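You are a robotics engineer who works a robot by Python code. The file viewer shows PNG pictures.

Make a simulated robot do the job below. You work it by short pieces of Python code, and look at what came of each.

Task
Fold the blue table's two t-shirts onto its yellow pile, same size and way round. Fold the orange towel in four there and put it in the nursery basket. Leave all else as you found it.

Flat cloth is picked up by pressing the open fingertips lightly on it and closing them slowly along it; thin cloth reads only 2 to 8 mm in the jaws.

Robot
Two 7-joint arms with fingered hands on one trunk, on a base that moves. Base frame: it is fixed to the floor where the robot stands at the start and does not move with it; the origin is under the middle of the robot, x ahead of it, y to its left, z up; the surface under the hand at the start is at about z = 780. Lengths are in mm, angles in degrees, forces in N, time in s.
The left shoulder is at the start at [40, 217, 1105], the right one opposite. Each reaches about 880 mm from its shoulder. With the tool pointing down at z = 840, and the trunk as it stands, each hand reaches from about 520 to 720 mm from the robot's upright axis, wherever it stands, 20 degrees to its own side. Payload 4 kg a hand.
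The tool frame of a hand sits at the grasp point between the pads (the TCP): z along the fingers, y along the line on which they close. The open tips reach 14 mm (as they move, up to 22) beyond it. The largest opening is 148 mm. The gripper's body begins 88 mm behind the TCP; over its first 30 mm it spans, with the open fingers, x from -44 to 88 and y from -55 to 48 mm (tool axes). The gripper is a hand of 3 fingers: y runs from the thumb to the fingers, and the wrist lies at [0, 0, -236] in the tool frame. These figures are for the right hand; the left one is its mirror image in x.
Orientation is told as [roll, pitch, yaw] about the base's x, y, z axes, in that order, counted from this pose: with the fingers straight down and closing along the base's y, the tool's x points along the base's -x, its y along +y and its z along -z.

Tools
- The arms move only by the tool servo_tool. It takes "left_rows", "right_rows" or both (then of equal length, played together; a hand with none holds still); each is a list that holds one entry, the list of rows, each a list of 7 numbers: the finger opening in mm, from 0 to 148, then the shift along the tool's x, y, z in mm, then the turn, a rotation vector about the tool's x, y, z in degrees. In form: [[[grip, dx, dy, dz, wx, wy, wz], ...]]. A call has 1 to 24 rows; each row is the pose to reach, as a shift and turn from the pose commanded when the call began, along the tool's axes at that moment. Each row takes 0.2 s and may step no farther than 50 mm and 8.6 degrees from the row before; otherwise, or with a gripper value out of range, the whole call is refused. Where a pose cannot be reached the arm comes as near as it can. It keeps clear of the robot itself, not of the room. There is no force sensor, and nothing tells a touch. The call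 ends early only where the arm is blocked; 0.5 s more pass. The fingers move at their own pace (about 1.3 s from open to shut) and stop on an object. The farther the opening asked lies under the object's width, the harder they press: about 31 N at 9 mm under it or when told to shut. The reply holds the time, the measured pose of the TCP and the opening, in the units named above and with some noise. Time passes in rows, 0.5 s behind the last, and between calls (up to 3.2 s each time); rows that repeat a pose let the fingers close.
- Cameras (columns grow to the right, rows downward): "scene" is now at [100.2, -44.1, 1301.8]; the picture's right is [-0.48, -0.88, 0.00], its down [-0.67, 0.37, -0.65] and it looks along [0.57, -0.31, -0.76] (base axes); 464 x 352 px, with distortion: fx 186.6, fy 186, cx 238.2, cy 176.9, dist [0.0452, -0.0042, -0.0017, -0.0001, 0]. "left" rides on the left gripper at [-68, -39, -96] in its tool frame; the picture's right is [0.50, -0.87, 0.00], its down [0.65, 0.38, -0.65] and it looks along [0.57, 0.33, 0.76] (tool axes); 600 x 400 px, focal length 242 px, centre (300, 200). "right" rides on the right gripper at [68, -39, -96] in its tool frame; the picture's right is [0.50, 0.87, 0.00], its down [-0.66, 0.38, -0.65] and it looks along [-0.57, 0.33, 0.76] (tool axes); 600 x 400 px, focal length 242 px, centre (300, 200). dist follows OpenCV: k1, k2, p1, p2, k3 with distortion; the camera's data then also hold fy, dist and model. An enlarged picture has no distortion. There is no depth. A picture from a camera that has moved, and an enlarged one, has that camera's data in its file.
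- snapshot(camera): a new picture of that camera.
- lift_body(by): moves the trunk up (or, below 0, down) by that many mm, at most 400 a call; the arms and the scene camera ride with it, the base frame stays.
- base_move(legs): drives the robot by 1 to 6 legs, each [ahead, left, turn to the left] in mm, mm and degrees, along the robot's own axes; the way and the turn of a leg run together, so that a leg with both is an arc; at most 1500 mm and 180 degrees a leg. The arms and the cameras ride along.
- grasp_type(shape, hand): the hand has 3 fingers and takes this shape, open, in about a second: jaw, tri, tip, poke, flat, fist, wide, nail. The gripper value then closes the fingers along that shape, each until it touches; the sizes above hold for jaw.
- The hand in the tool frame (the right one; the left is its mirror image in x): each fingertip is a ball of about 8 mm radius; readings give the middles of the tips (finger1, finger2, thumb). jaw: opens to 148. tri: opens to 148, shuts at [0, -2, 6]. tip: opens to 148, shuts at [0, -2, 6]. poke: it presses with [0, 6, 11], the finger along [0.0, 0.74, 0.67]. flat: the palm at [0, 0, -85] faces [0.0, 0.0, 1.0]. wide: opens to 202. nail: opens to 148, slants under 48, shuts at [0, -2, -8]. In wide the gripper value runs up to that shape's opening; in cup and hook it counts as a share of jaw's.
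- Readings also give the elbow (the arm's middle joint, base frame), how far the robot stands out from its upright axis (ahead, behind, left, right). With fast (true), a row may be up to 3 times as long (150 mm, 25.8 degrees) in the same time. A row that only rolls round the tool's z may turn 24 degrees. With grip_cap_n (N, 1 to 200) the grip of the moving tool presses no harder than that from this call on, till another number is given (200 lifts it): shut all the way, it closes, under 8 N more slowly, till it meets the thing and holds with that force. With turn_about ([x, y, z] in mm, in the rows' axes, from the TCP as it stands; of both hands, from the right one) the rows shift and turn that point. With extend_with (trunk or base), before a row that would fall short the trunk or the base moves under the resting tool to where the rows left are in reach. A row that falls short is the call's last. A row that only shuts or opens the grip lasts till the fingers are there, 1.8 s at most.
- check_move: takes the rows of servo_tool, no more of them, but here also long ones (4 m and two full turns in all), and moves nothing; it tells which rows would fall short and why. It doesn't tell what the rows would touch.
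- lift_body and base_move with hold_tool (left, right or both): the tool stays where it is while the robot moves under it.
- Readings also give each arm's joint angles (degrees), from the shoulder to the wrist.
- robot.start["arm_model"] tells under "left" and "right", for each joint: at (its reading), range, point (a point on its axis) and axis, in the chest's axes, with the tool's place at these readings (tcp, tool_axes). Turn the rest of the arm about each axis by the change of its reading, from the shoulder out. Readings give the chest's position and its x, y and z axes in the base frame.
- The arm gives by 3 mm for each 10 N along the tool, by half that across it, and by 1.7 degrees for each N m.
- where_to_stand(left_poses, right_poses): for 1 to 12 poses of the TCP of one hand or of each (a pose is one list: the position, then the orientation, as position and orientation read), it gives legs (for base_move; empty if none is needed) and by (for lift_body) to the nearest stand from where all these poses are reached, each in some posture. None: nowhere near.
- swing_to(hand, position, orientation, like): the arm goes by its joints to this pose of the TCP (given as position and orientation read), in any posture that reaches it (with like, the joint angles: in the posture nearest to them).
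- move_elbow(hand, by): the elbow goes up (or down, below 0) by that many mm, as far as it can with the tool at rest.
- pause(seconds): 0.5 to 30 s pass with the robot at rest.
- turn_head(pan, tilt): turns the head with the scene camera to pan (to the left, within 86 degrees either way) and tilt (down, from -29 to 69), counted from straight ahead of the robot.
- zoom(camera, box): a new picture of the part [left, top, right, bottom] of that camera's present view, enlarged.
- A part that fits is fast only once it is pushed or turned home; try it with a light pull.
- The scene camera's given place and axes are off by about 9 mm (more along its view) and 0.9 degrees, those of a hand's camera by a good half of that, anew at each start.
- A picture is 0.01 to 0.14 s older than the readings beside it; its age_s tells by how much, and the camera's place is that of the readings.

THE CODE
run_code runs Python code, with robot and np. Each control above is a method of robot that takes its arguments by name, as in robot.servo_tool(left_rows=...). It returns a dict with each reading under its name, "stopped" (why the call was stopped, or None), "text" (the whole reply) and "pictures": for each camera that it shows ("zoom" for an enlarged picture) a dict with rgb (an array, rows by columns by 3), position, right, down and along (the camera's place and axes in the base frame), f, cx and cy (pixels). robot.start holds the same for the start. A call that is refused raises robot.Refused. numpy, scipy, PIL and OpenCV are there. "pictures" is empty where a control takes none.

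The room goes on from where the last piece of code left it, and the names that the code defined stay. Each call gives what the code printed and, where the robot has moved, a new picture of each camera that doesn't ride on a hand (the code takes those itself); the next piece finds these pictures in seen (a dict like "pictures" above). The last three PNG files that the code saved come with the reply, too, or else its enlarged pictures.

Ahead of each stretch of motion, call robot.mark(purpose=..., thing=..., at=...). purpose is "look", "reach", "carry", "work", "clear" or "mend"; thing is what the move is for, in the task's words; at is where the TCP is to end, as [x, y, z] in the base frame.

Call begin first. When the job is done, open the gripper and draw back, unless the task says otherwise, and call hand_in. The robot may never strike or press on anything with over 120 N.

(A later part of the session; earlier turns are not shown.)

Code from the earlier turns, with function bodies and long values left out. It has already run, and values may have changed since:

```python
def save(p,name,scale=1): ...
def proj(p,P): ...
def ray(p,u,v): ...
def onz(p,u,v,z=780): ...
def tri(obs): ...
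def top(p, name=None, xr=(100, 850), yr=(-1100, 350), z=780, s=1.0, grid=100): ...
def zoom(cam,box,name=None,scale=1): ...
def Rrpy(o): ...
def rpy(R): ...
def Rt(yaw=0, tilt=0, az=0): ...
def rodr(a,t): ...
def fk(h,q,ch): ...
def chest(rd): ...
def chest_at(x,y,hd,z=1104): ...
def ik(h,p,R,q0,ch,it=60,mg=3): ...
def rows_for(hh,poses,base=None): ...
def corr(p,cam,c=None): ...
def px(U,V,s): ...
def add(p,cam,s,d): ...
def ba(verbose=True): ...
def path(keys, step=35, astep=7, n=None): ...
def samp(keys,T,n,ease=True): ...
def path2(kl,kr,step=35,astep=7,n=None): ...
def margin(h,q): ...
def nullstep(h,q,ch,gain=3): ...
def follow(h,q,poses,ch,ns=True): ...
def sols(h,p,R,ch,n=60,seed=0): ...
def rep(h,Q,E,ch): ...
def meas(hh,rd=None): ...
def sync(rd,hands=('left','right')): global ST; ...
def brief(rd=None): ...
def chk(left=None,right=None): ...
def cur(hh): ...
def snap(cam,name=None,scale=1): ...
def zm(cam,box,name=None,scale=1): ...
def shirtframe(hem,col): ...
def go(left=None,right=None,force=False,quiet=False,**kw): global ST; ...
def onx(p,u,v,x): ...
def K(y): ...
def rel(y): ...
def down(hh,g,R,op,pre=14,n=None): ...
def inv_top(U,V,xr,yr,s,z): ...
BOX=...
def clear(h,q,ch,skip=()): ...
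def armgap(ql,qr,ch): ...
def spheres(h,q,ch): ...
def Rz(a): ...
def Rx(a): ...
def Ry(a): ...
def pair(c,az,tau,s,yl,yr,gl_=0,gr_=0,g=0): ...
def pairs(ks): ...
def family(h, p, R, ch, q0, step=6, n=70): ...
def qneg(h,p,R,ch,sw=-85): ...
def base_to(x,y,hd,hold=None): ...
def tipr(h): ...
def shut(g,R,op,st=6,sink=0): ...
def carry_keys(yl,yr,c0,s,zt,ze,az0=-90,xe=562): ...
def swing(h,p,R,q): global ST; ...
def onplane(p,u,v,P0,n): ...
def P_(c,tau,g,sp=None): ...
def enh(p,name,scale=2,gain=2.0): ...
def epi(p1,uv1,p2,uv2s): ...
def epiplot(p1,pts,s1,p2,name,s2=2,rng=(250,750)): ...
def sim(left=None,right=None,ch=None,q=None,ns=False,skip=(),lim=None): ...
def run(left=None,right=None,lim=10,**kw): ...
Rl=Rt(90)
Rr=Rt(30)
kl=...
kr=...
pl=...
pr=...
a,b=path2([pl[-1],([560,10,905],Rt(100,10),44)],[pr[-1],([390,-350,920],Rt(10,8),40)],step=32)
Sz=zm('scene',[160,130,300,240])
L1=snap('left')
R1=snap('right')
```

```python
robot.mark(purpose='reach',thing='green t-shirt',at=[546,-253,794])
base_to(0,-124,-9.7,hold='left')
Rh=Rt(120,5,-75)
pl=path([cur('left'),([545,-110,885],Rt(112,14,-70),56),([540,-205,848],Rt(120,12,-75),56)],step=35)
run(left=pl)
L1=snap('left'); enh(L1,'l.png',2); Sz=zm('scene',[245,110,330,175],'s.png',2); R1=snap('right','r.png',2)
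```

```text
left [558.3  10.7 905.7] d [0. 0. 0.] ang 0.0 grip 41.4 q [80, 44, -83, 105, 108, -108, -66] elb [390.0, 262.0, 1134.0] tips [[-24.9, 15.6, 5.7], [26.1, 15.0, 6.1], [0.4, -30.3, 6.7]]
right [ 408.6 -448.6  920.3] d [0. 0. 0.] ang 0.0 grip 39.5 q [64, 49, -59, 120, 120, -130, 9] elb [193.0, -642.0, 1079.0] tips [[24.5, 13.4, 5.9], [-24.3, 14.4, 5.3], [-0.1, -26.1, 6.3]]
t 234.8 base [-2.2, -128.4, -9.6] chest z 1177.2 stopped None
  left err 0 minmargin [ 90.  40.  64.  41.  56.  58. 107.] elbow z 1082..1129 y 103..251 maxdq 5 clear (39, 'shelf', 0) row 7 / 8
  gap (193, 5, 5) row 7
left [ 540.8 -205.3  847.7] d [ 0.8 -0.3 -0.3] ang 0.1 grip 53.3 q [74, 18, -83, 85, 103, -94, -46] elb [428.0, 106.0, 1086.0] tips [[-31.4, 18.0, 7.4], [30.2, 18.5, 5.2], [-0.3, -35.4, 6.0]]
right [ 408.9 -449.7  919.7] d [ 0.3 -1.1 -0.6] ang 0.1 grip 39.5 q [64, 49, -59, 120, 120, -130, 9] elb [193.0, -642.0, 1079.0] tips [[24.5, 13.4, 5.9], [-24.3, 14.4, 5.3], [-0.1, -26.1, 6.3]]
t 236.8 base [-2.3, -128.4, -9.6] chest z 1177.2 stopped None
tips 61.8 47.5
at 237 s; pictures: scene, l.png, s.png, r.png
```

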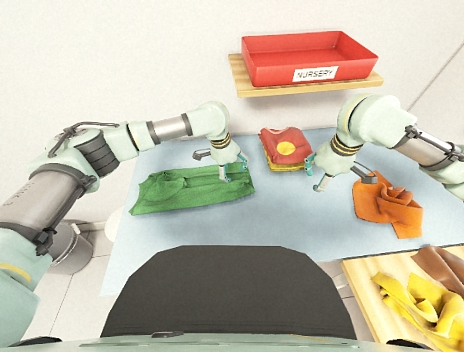

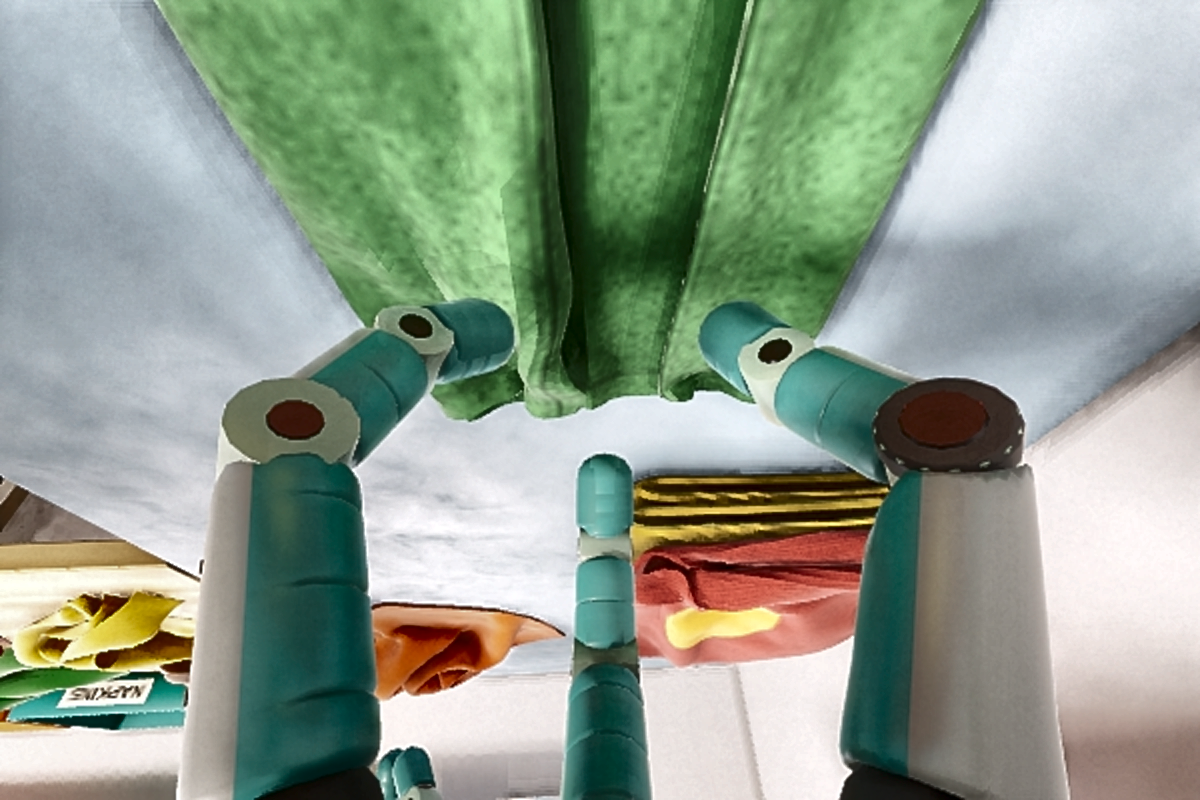

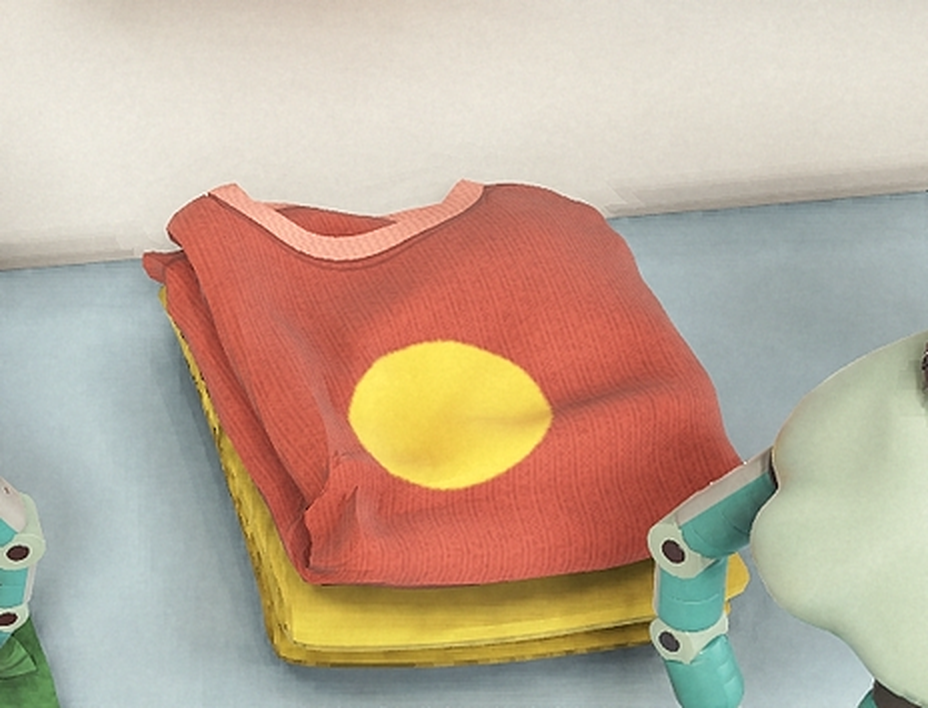

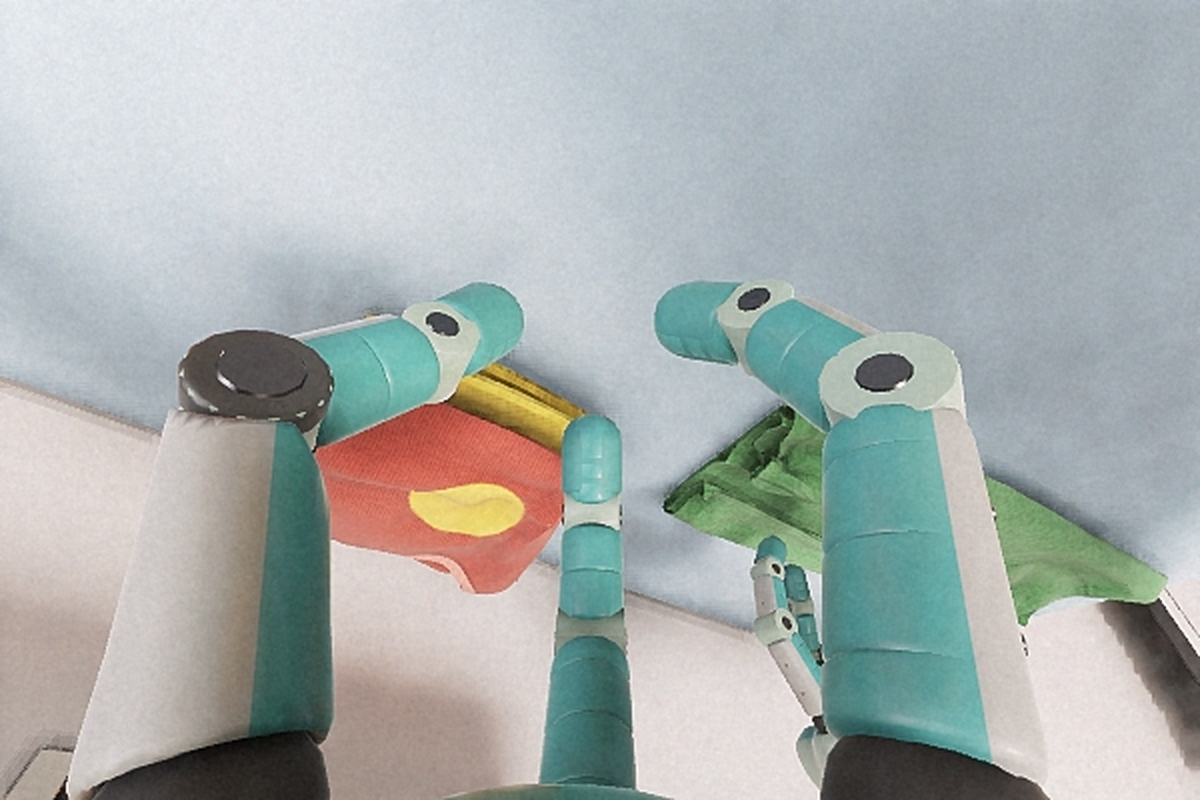

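```python
print(tri([(Sz,*px(552,413,2)),(R1,*px(409,492,2))]),tri([(Sz,*px(232,183,2)),(R1,*px(468,593,2))]),tri([(Sz,*px(349,415,2)),(R1,*px(524,513,2))]),tri([(Sz,*px(440,341,2)),(R1,*px(465,534,2))]))
for y in (-400,-450,-500,-520): print(y,onplane(L1,*px(690,664,2),[0,y,0],np.array([0,1,0])).round(),onplane(L1,*px(830,645,2),[0,y,0],np.array([0,1,0])).round())
top(L1,'t.png',xr=(420,660),yr=(-330,-130),z=792,s=3.5,grid=50);
```

```text
(array([ 610.3, -469. ,  855.2]), array([2., 2.])) (array([ 756.7, -386.1,  852.7]), array([1.2, 1.2])) (array([ 623.5, -395.9,  843. ]), array([5.4, 5.4])) (array([ 634.5, -428.9,  865. ]), array([5.2, 5.2]))
-400 [ 590. -400.  876.] [ 669. -400.  871.]
-450 [ 599. -450.  868.] [ 691. -450.  862.]
-500 [ 608. -500.  860.] [ 714. -500.  853.]
-520 [ 612. -520.  857.] [ 723. -520.  850.]
at 237 s; pictures: t.png
```

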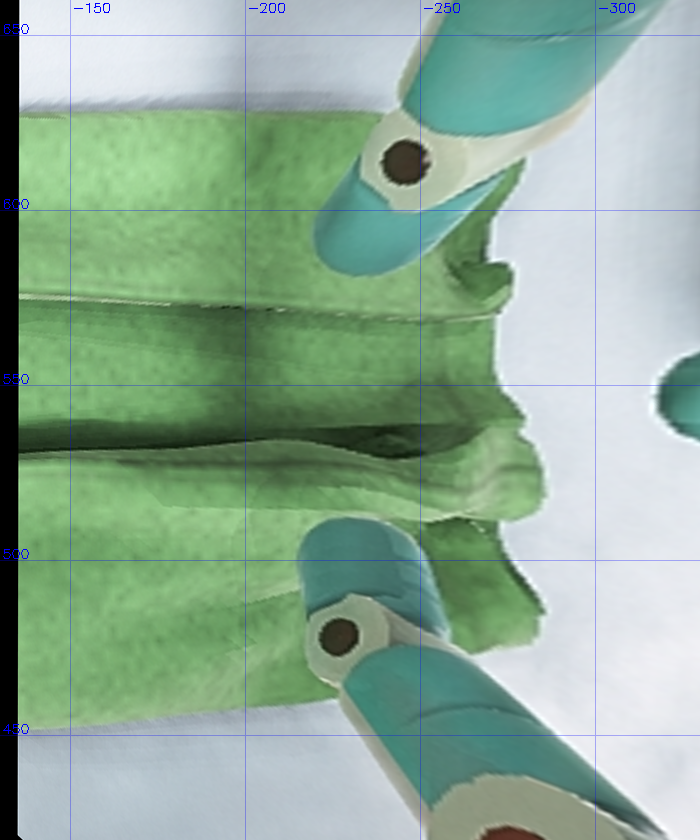

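```python
g=np.array([548,-252,794.5]); Rh=Rt(120,5,-75)
ps=path([cur('left'),(g+[-2,14,28],Rt(120,8,-75),56),(g+[0,0,12],Rh,56)],n=4)+[(g+[0,0,dz],Rh,56) for dz in (5,1.5,0)]+shut(g,Rh,56,sink=3)
run(left=ps)
a=zm('left',[170,80,430,260]); enh(a,'a.png',1.5); b=zm('scene',[215,150,275,205]); enh(b,'b.png',2)
```

```text
left err 0 minmargin [ 96.  26.  61.  60.  61.  68. 119.] elbow z 1064..1082 y 15..89 maxdq 7 clear (10, 'shelf', 0) row 2 / 17
  gap (156, 4, 5) row 3
left [ 549.  -252.8  794.1] d [ 1.  -0.8  2.6] ang 0.1 grip 22.5 q [72, 4, -86, 64, 101, -95, -51] elb [417.0, 18.0, 1066.0] tips [[-8.0, 2.0, 1.4], [6.8, 4.1, 0.6], [0.4, -11.5, 1.6]]
right [ 408.7 -449.6  919.9] d [ 0.1 -1.  -0.4] ang 0.0 grip 39.5 q [64, 49, -59, 120, 120, -130, 9] elb [193.0, -642.0, 1079.0] tips [[24.5, 13.4, 5.9], [-24.3, 14.4, 5.3], [-0.1, -26.1, 6.3]]
t 242.8 base [-2.3, -128.4, -9.6] chest z 1177.2 stopped None
tips 15.9 47.5
at 243 s; pictures: scene, a.png, b.png
```

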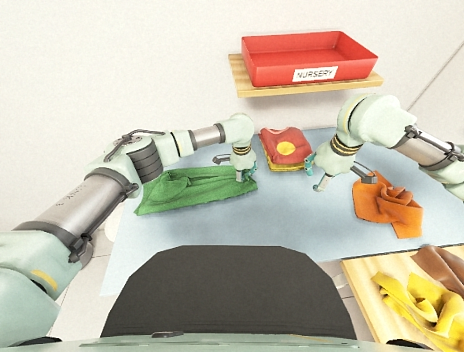

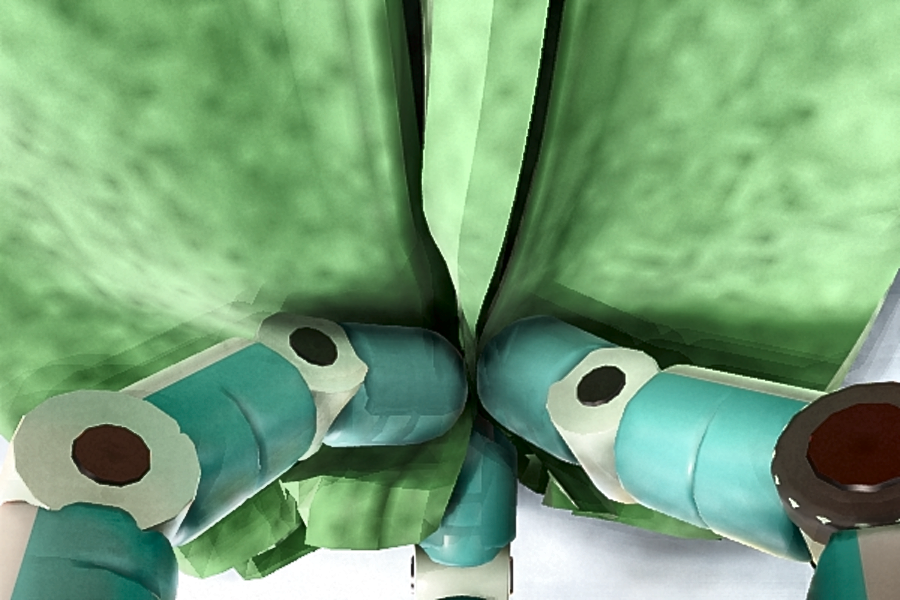

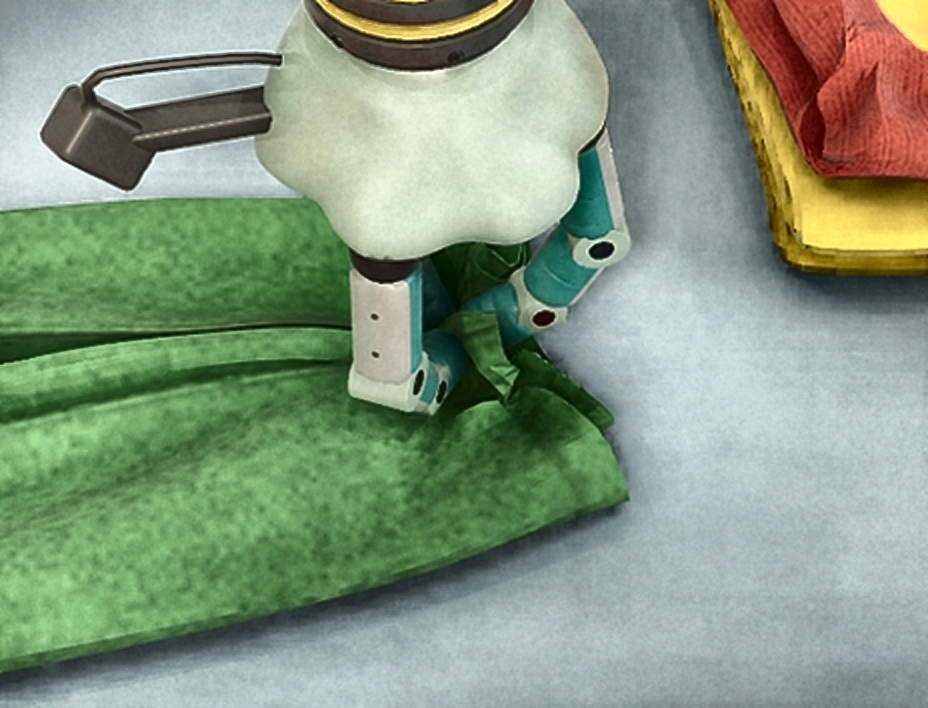

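```python
robot.mark(purpose='work',thing='green t-shirt',at=[540,82,838])
fold=path([cur('left'),(g+[-1,14,20],Rt(120,10,-78),0),([545,-170,890],Rt(120,19,-85),0),([543,-70,926],Rt(120,30,-90),0),([541,28,895],Rt(120,43,-90),0),([540,82,840],Rt(120,50,-90),0)],step=28)
run(left=fold)
L1=snap('left'); enh(L1,'l.png',1.5); Sz=zm('scene',[120,130,250,240]); enh(Sz,'s.png',2);top(Sz,'t.png',xr=(380,700),yr=(-200,200),z=800,s=2.4,grid=50);
```

```text
left err 0 minmargin [95. 30. 62. 46. 24. 70. 55.] elbow z 1039..1096 y 36..353 maxdq 8 clear (20, 'shelf', 0) row 0 / 17
  gap (166, 4, 5) row 0
left [540.5  81.  839.1] d [ 0.5 -1.  -0.9] ang 0.4 grip 21.2 q [42, 59, -51, 82, 139, -78, -116] elb [276.0, 353.0, 1038.0] tips [[-6.4, 4.5, 1.7], [6.8, 4.1, 0.6], [0.1, -11.0, 1.6]]
right [ 409.2 -448.2  920.1] d [ 0.6  0.4 -0.2] ang 0.1 grip 39.5 q [64, 49, -59, 119, 120, -130, 9] elb [193.0, -642.0, 1078.0] tips [[24.5, 13.4, 5.9], [-24.3, 14.4, 5.3], [-0.1, -26.1, 6.3]]
t 247.6 base [-2.3, -128.4, -9.6] chest z 1177.2 stopped None
tips 15.5 47.5
at 248 s; pictures: scene, l.png, s.png, t.png
```

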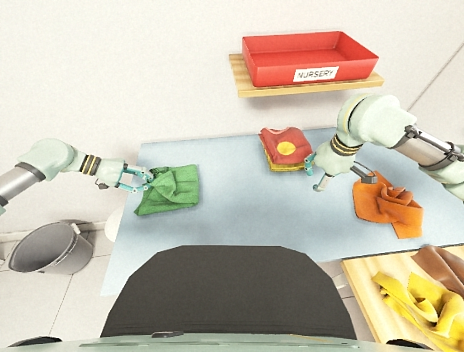

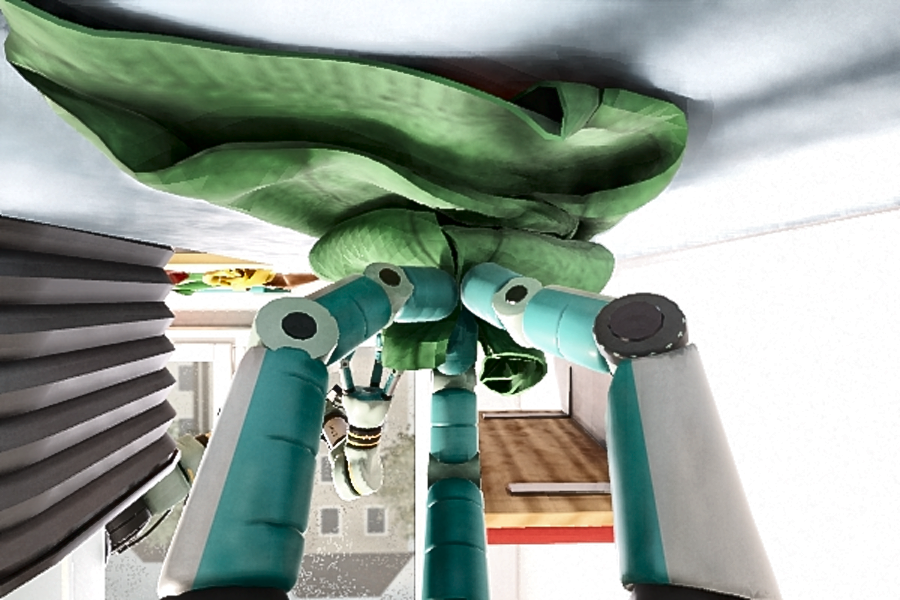

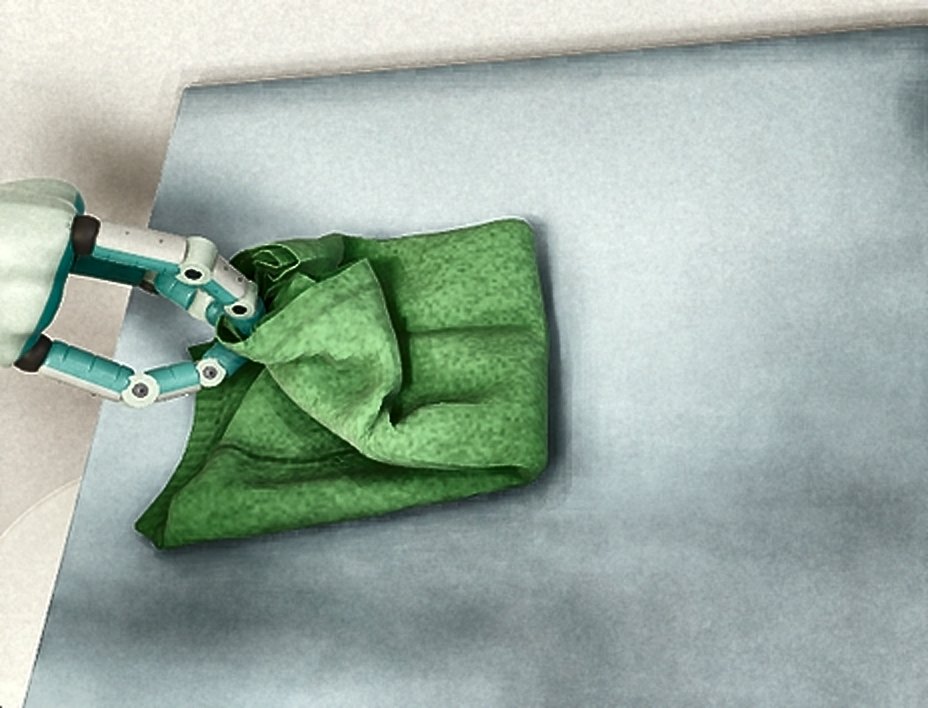

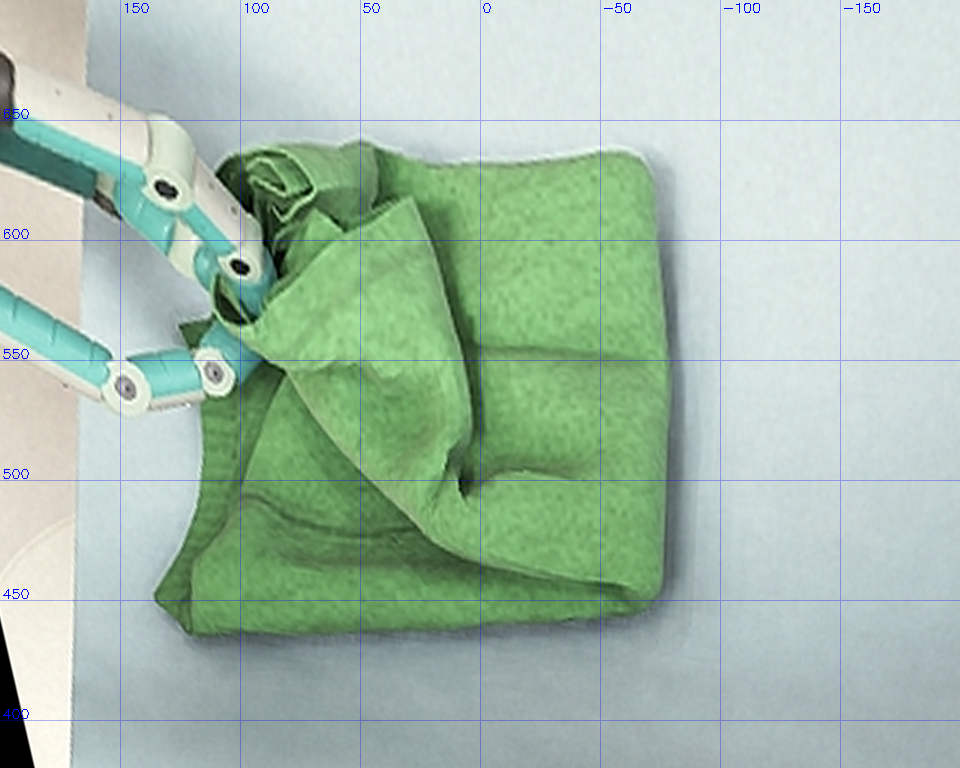

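```python
robot.mark(purpose='clear',thing='green t-shirt',at=[520,150,900])
R=Rt(120,50,-90)
pl=[([537,87,839],Rt(120,53,-90),0),([533,92,838],Rt(120,56,-88),8),([530,97,837],Rt(120,56,-86),26),([527,105,838],Rt(120,55,-86),42),([524,119,840],Rt(120,53,-86),52),([521,138,845],Rt(120,50,-86),56),([519,155,860],Rt(120,46,-88),56),([518,160,885],Rt(120,39,-90),50),([518,150,910],Rt(120,32,-90),40)]
run(left=pl)
L1=snap('left'); enh(L1,'l.png',1.5); Sz=zm('scene',[120,130,250,240]); enh(Sz,'s.png',2);top(Sz,'t.png',xr=(380,700),yr=(-200,200),z=805,s=2.4,grid=50);
```

```text
left err 0 minmargin [101.  78.  93.  50.  18.  72.  45.] elbow z 1027..1102 y 355..392 maxdq 13 clear (38, 'table', 7) row 1 / 9
  gap (497, 5, 5) row 0
left [518.3 148.8 909.5] d [ 0.3 -1.2 -0.5] ang 0.3 grip 37.0 q [53, 70, -52, 95, 133, -92, -95] elb [258.0, 388.0, 1102.0] tips [[-20.7, 13.3, 5.1], [22.3, 11.8, 4.8], [0.3, -26.0, 5.0]]
right [ 409.2 -448.1  920.1] d [ 0.6  0.5 -0.2] ang 0.1 grip 39.5 q [64, 49, -59, 119, 120, -130, 9] elb [193.0, -642.0, 1078.0] tips [[24.5, 13.4, 5.9], [-24.3, 14.4, 5.3], [-0.1, -26.1, 6.3]]
t 250.1 base [-2.3, -128.4, -9.6] chest z 1177.2 stopped None
tips 43.8 47.5
at 250 s; pictures: scene, l.png, s.png, t.png
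```

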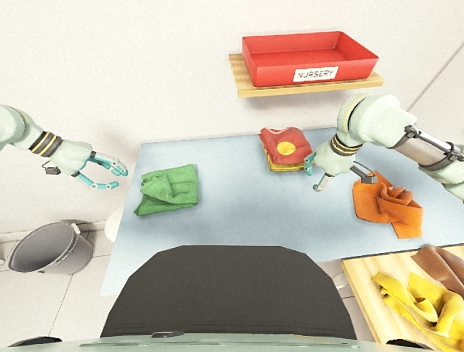

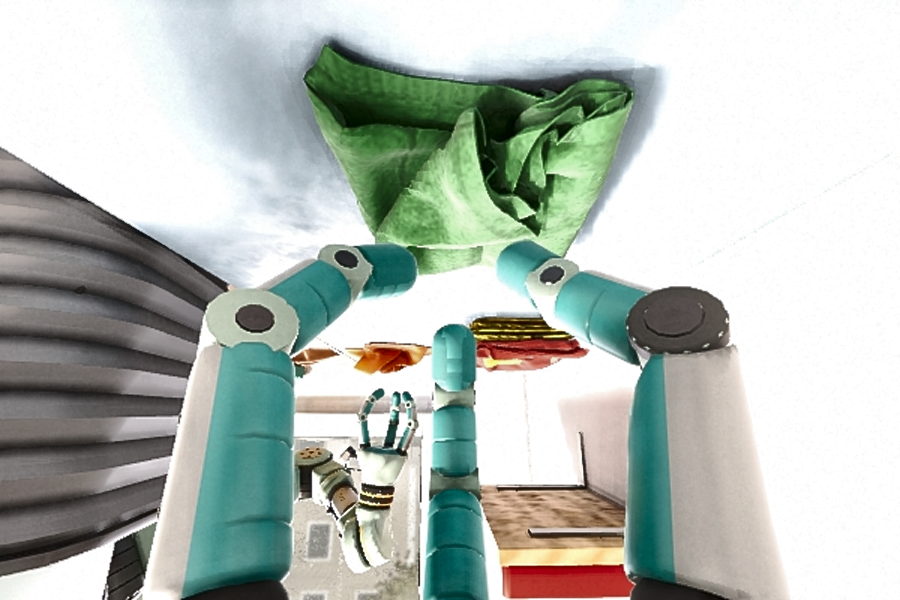

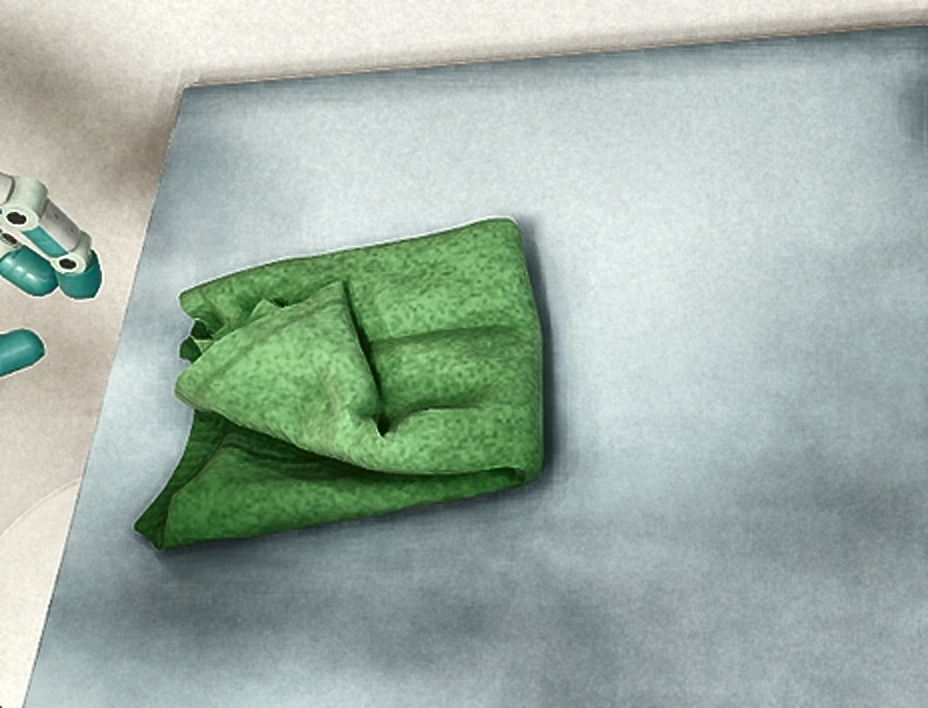

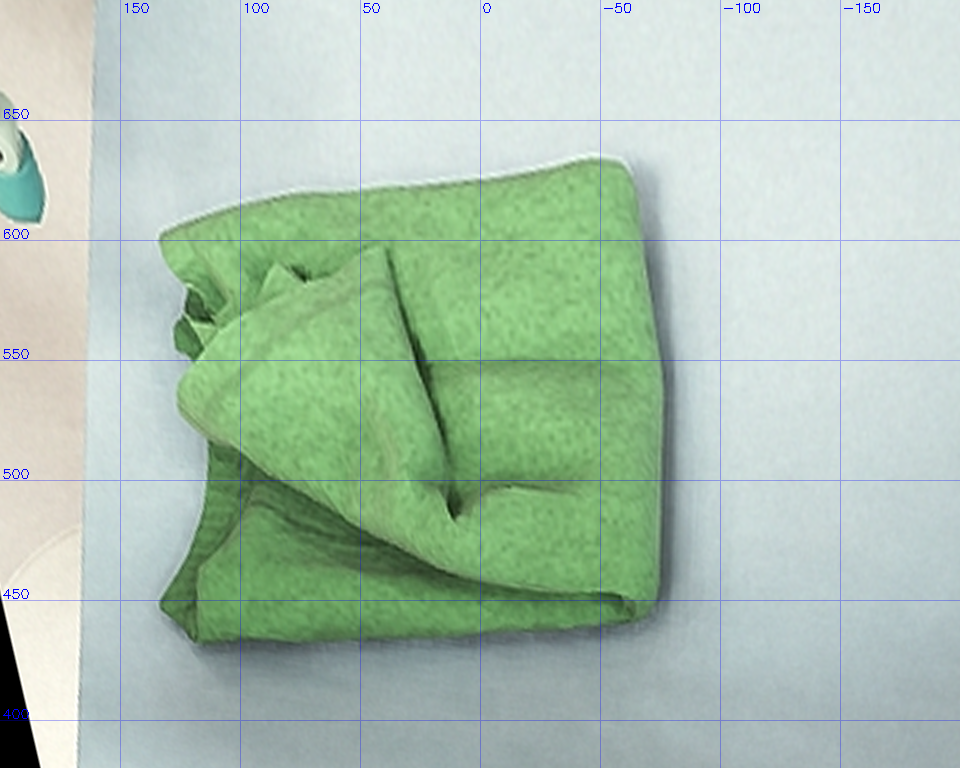

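```python
a=zm('left',[240,40,430,180]); enh(a,'a.png',2)
R1=snap('right'); b=zm('right',[340,200,460,280]); enh(b,'b.png',2); enh(R1,'r.png',1.5)
print('tip',tri([(Sz,*px(342,281,2)),(L1,*px(540,237,1.5))]),'fold end',tri([(Sz,*px(177,388,2)),(L1,*px(473,108,1.5))]),'far hem corner',tri([(Sz,*px(180,298,2)),(L1,*px(632,90,1.5))]),'collar tip',tri([(Sz,*px(135,527,2)),(L1,*px(327,45,1.5))]))
```

```text
tip (array([582.5,  33.9, 823.2]), array([1., 1.])) fold end (array([531.6, 126.2, 803.4]), array([2.1, 2.1])) far hem corner (array([603.4, 135.7, 800.2]), array([0.4, 0.4])) collar tip (array([461.6, 144. , 782.8]), array([0.9, 0.9]))
at 250 s; pictures: a.png, b.png, r.png
```

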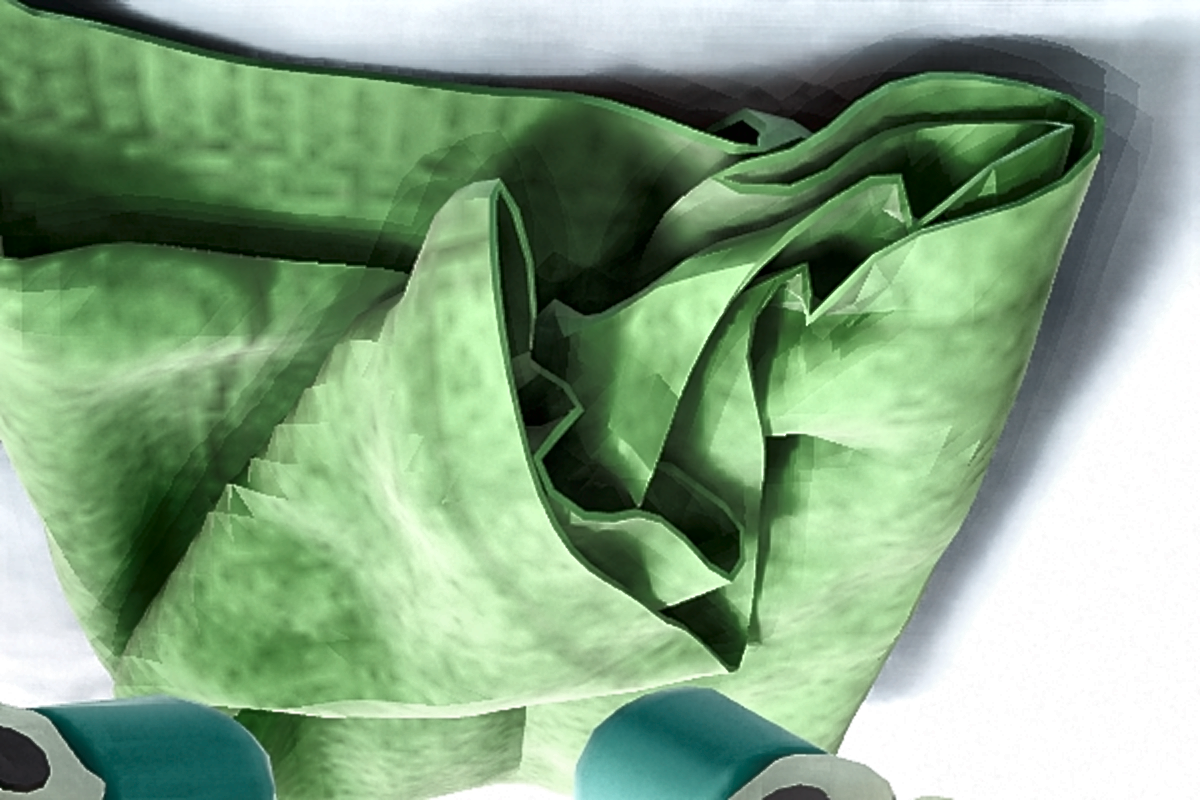

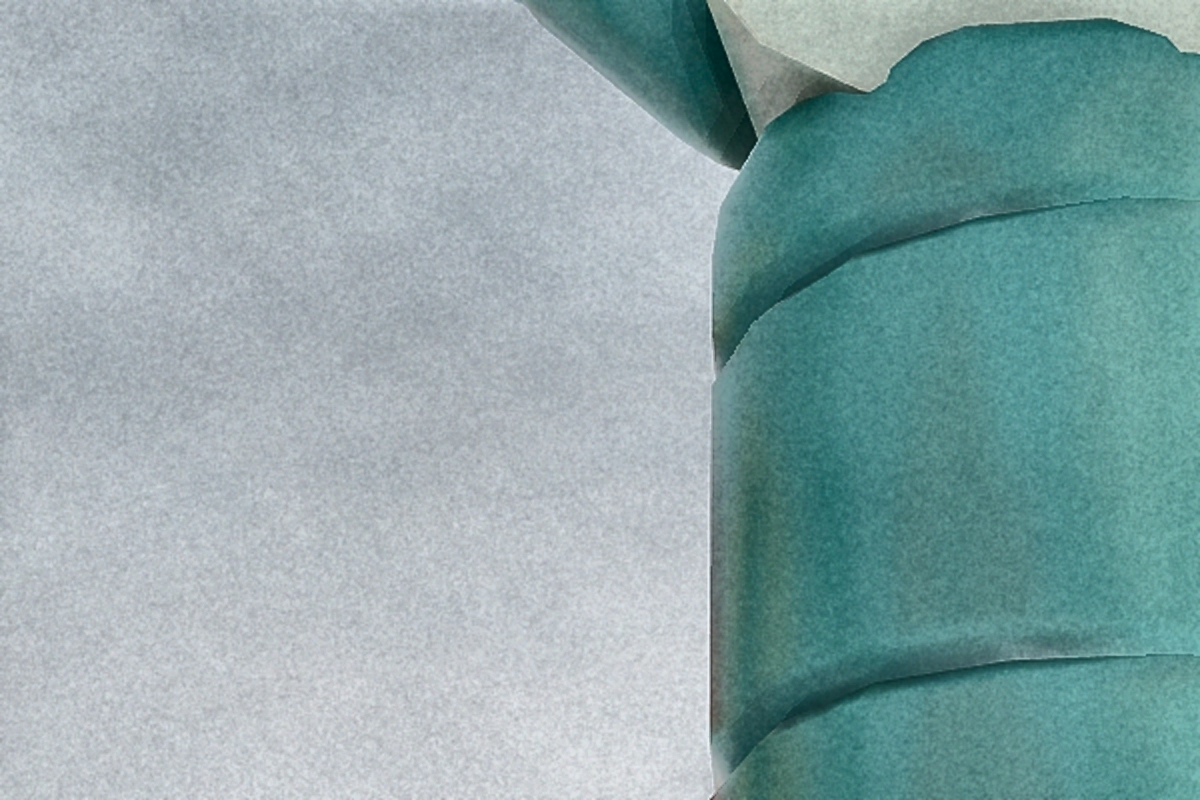

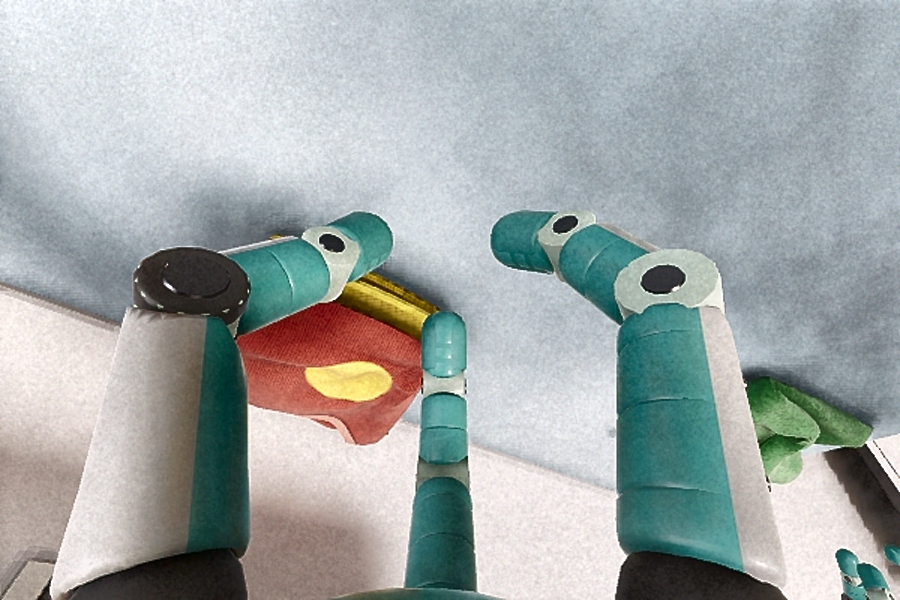

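```python
robot.mark(purpose='mend',thing='green t-shirt',at=[450,125,818])
Rs=Rt(110,0)
ps=path([cur('left'),([575,60,895],Rt(115,14,-80),16),([606,17,850],Rs,12),([604,18,828],Rs,12)],step=32,astep=7)
ps+=path([ps[-1],([575,39,827],Rs,12),([530,68,831],Rs,12),([490,94,826],Rs,12),([452,119,815],Rs,12),([436,130,822],Rs,12)],step=16)
ps+=path([ps[-1],([440,135,860],Rt(108,6,-90),24),([470,130,905],Rt(100,14,-90),40)],step=30)
print(len(ps)); run(left=ps)
L1=snap('left'); enh(L1,'l.png',1.5); Sz=zm('scene',[120,130,250,240]); enh(Sz,'s.png',2);top(Sz,'t.png',xr=(380,700),yr=(-200,200),z=805,s=2.4,grid=50);
```

```text
26
  left err 0 minmargin [100.  57.  75.  24.  34.  50.  82.] elbow z 1064..1113 y 209..387 maxdq 9 clear (97, 'table', 4) row 19 / 26
  gap (403, 1, 4) row 6
left [470.2 129.1 904.4] d [ 0.2 -0.9 -0.6] ang 0.1 grip 39.1 q [64, 70, -65, 114, 121, -100, -88] elb [270.0, 385.0, 1120.0] tips [[-24.0, 14.4, 6.6], [24.3, 13.3, 6.5], [-0.6, -28.2, 6.3]]
right [ 409.1 -448.   920. ] d [ 0.5  0.6 -0.3] ang 0.1 grip 39.5 q [64, 49, -59, 119, 120, -130, 9] elb [193.0, -642.0, 1078.0] tips [[24.5, 13.4, 5.9], [-24.3, 14.4, 5.3], [-0.1, -26.1, 6.3]]
t 256.6 base [-2.3, -128.4, -9.6] chest z 1176.2 stopped None
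tips 48.4 47.5
at 257 s; pictures: scene, l.png, s.png, t.png
```

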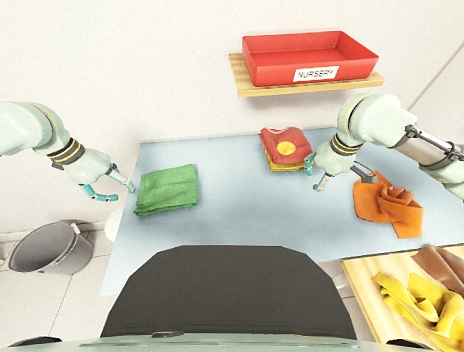

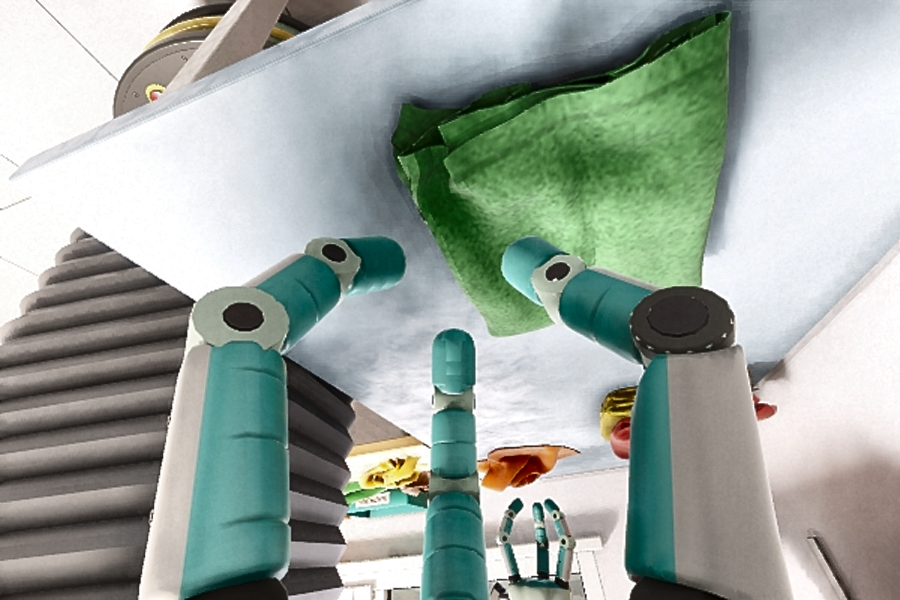

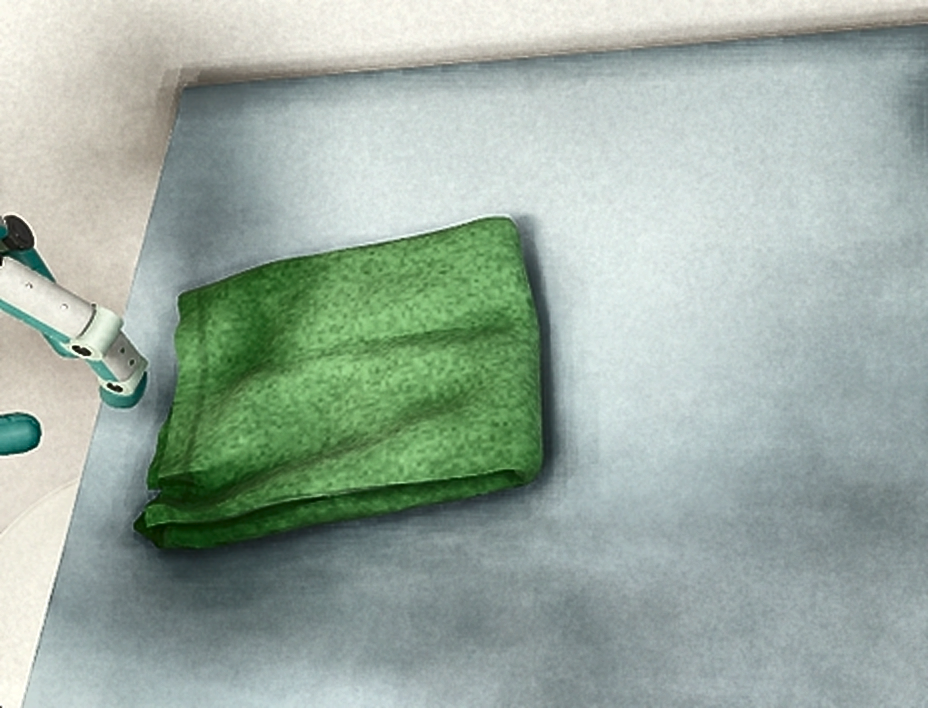

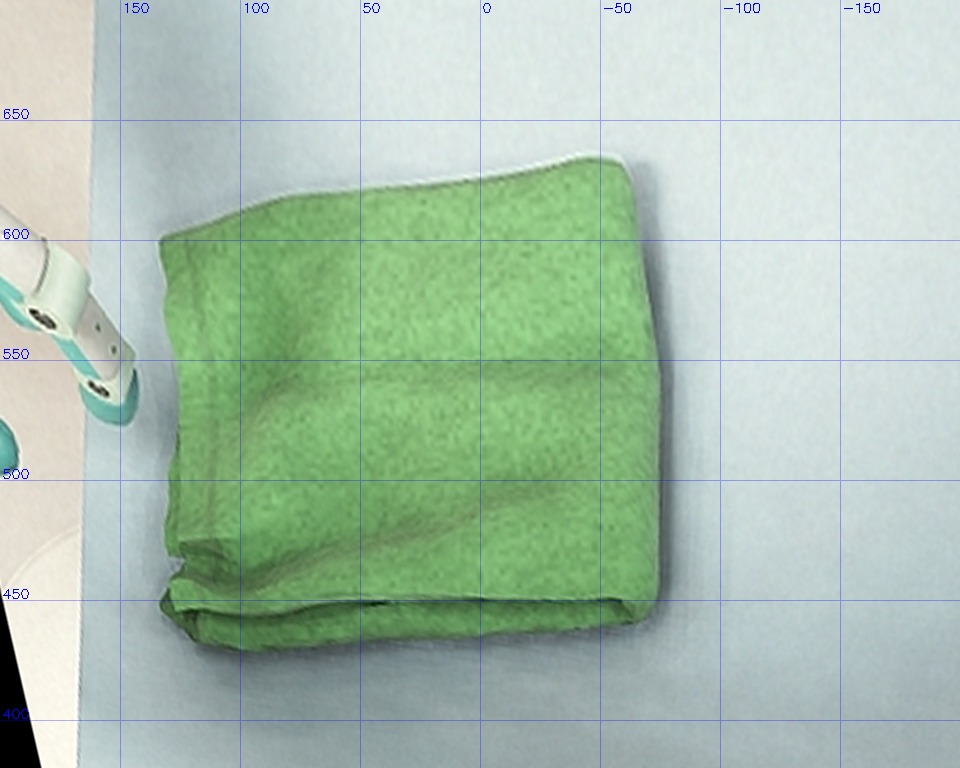

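```python
import inspect
print(BOX)
brief()
p=snap('scene','s.png',2)
```

```text
{'shelf': ([575, -635, 1098], [830, -233, 1120]), 'basket': ([575, -590, 1120], [785, -275, 1174]), 'wall': ([808, -2000, 0], [900, 2000, 2000]), 'br1': ([790, -292, 985], [830, -268, 1100]), 'br2': ([790, -602, 985], [830, -573, 1100]), 'table': ([215, -1070, 740], [810, 180, 780]), 'wood': ([-900, -1100, 740], [200, -450, 850]), 'bottle': ([-380, -740, 780], [-270, -630, 975])}
left [470.2 129.1 904.4] d [ 0.2 -0.9 -0.6] ang 0.1 grip 39.1 q [64, 70, -65, 114, 121, -100, -88] elb [270.0, 385.0, 1120.0] tips [[-24.0, 14.4, 6.6], [24.3, 13.3, 6.5], [-0.6, -28.2, 6.3]]
right [ 409.1 -448.   920. ] d [ 0.5  0.6 -0.3] ang 0.1 grip 39.5 q [64, 49, -59, 119, 120, -130, 9] elb [193.0, -642.0, 1078.0] tips [[24.5, 13.4, 5.9], [-24.3, 14.4, 5.3], [-0.1, -26.1, 6.3]]
t 256.6 base [-2.3, -128.4, -9.6] chest z 1176.2 stopped None
at 257 s; pictures: s.png
```

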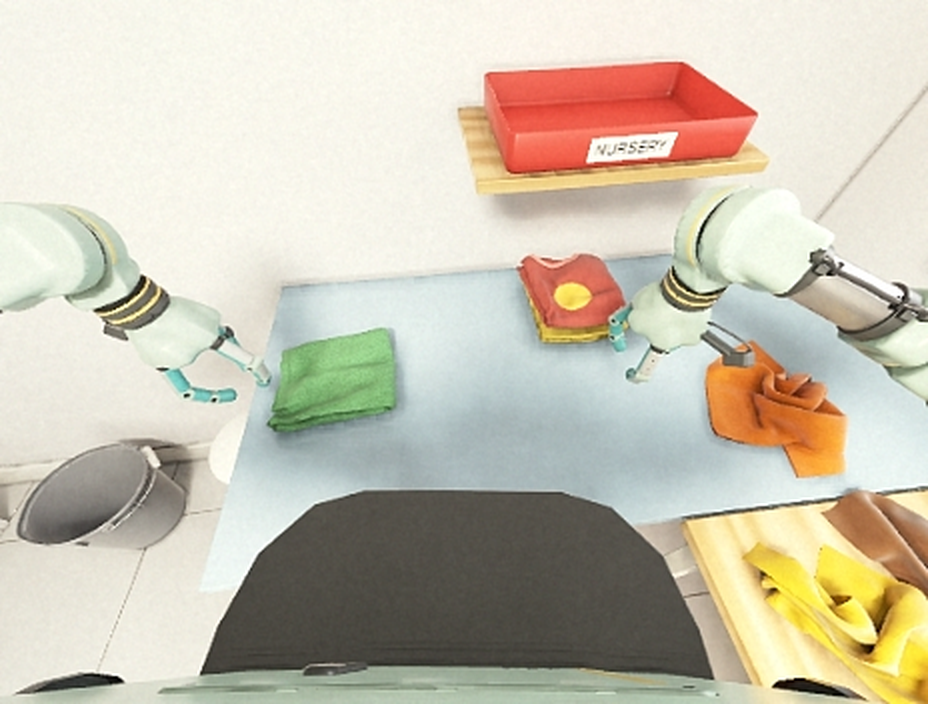

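```python
z1=zm('scene',[115,145,215,235],'a.png',1)
top(z1,'b.png',xr=(400,680),yr=(-130,190),z=795,s=2.5,grid=50)
z2=zm('scene',[240,110,330,185],'c.png',1)
```

```text
at 257 s; pictures: a.png, b.png, c.png
```

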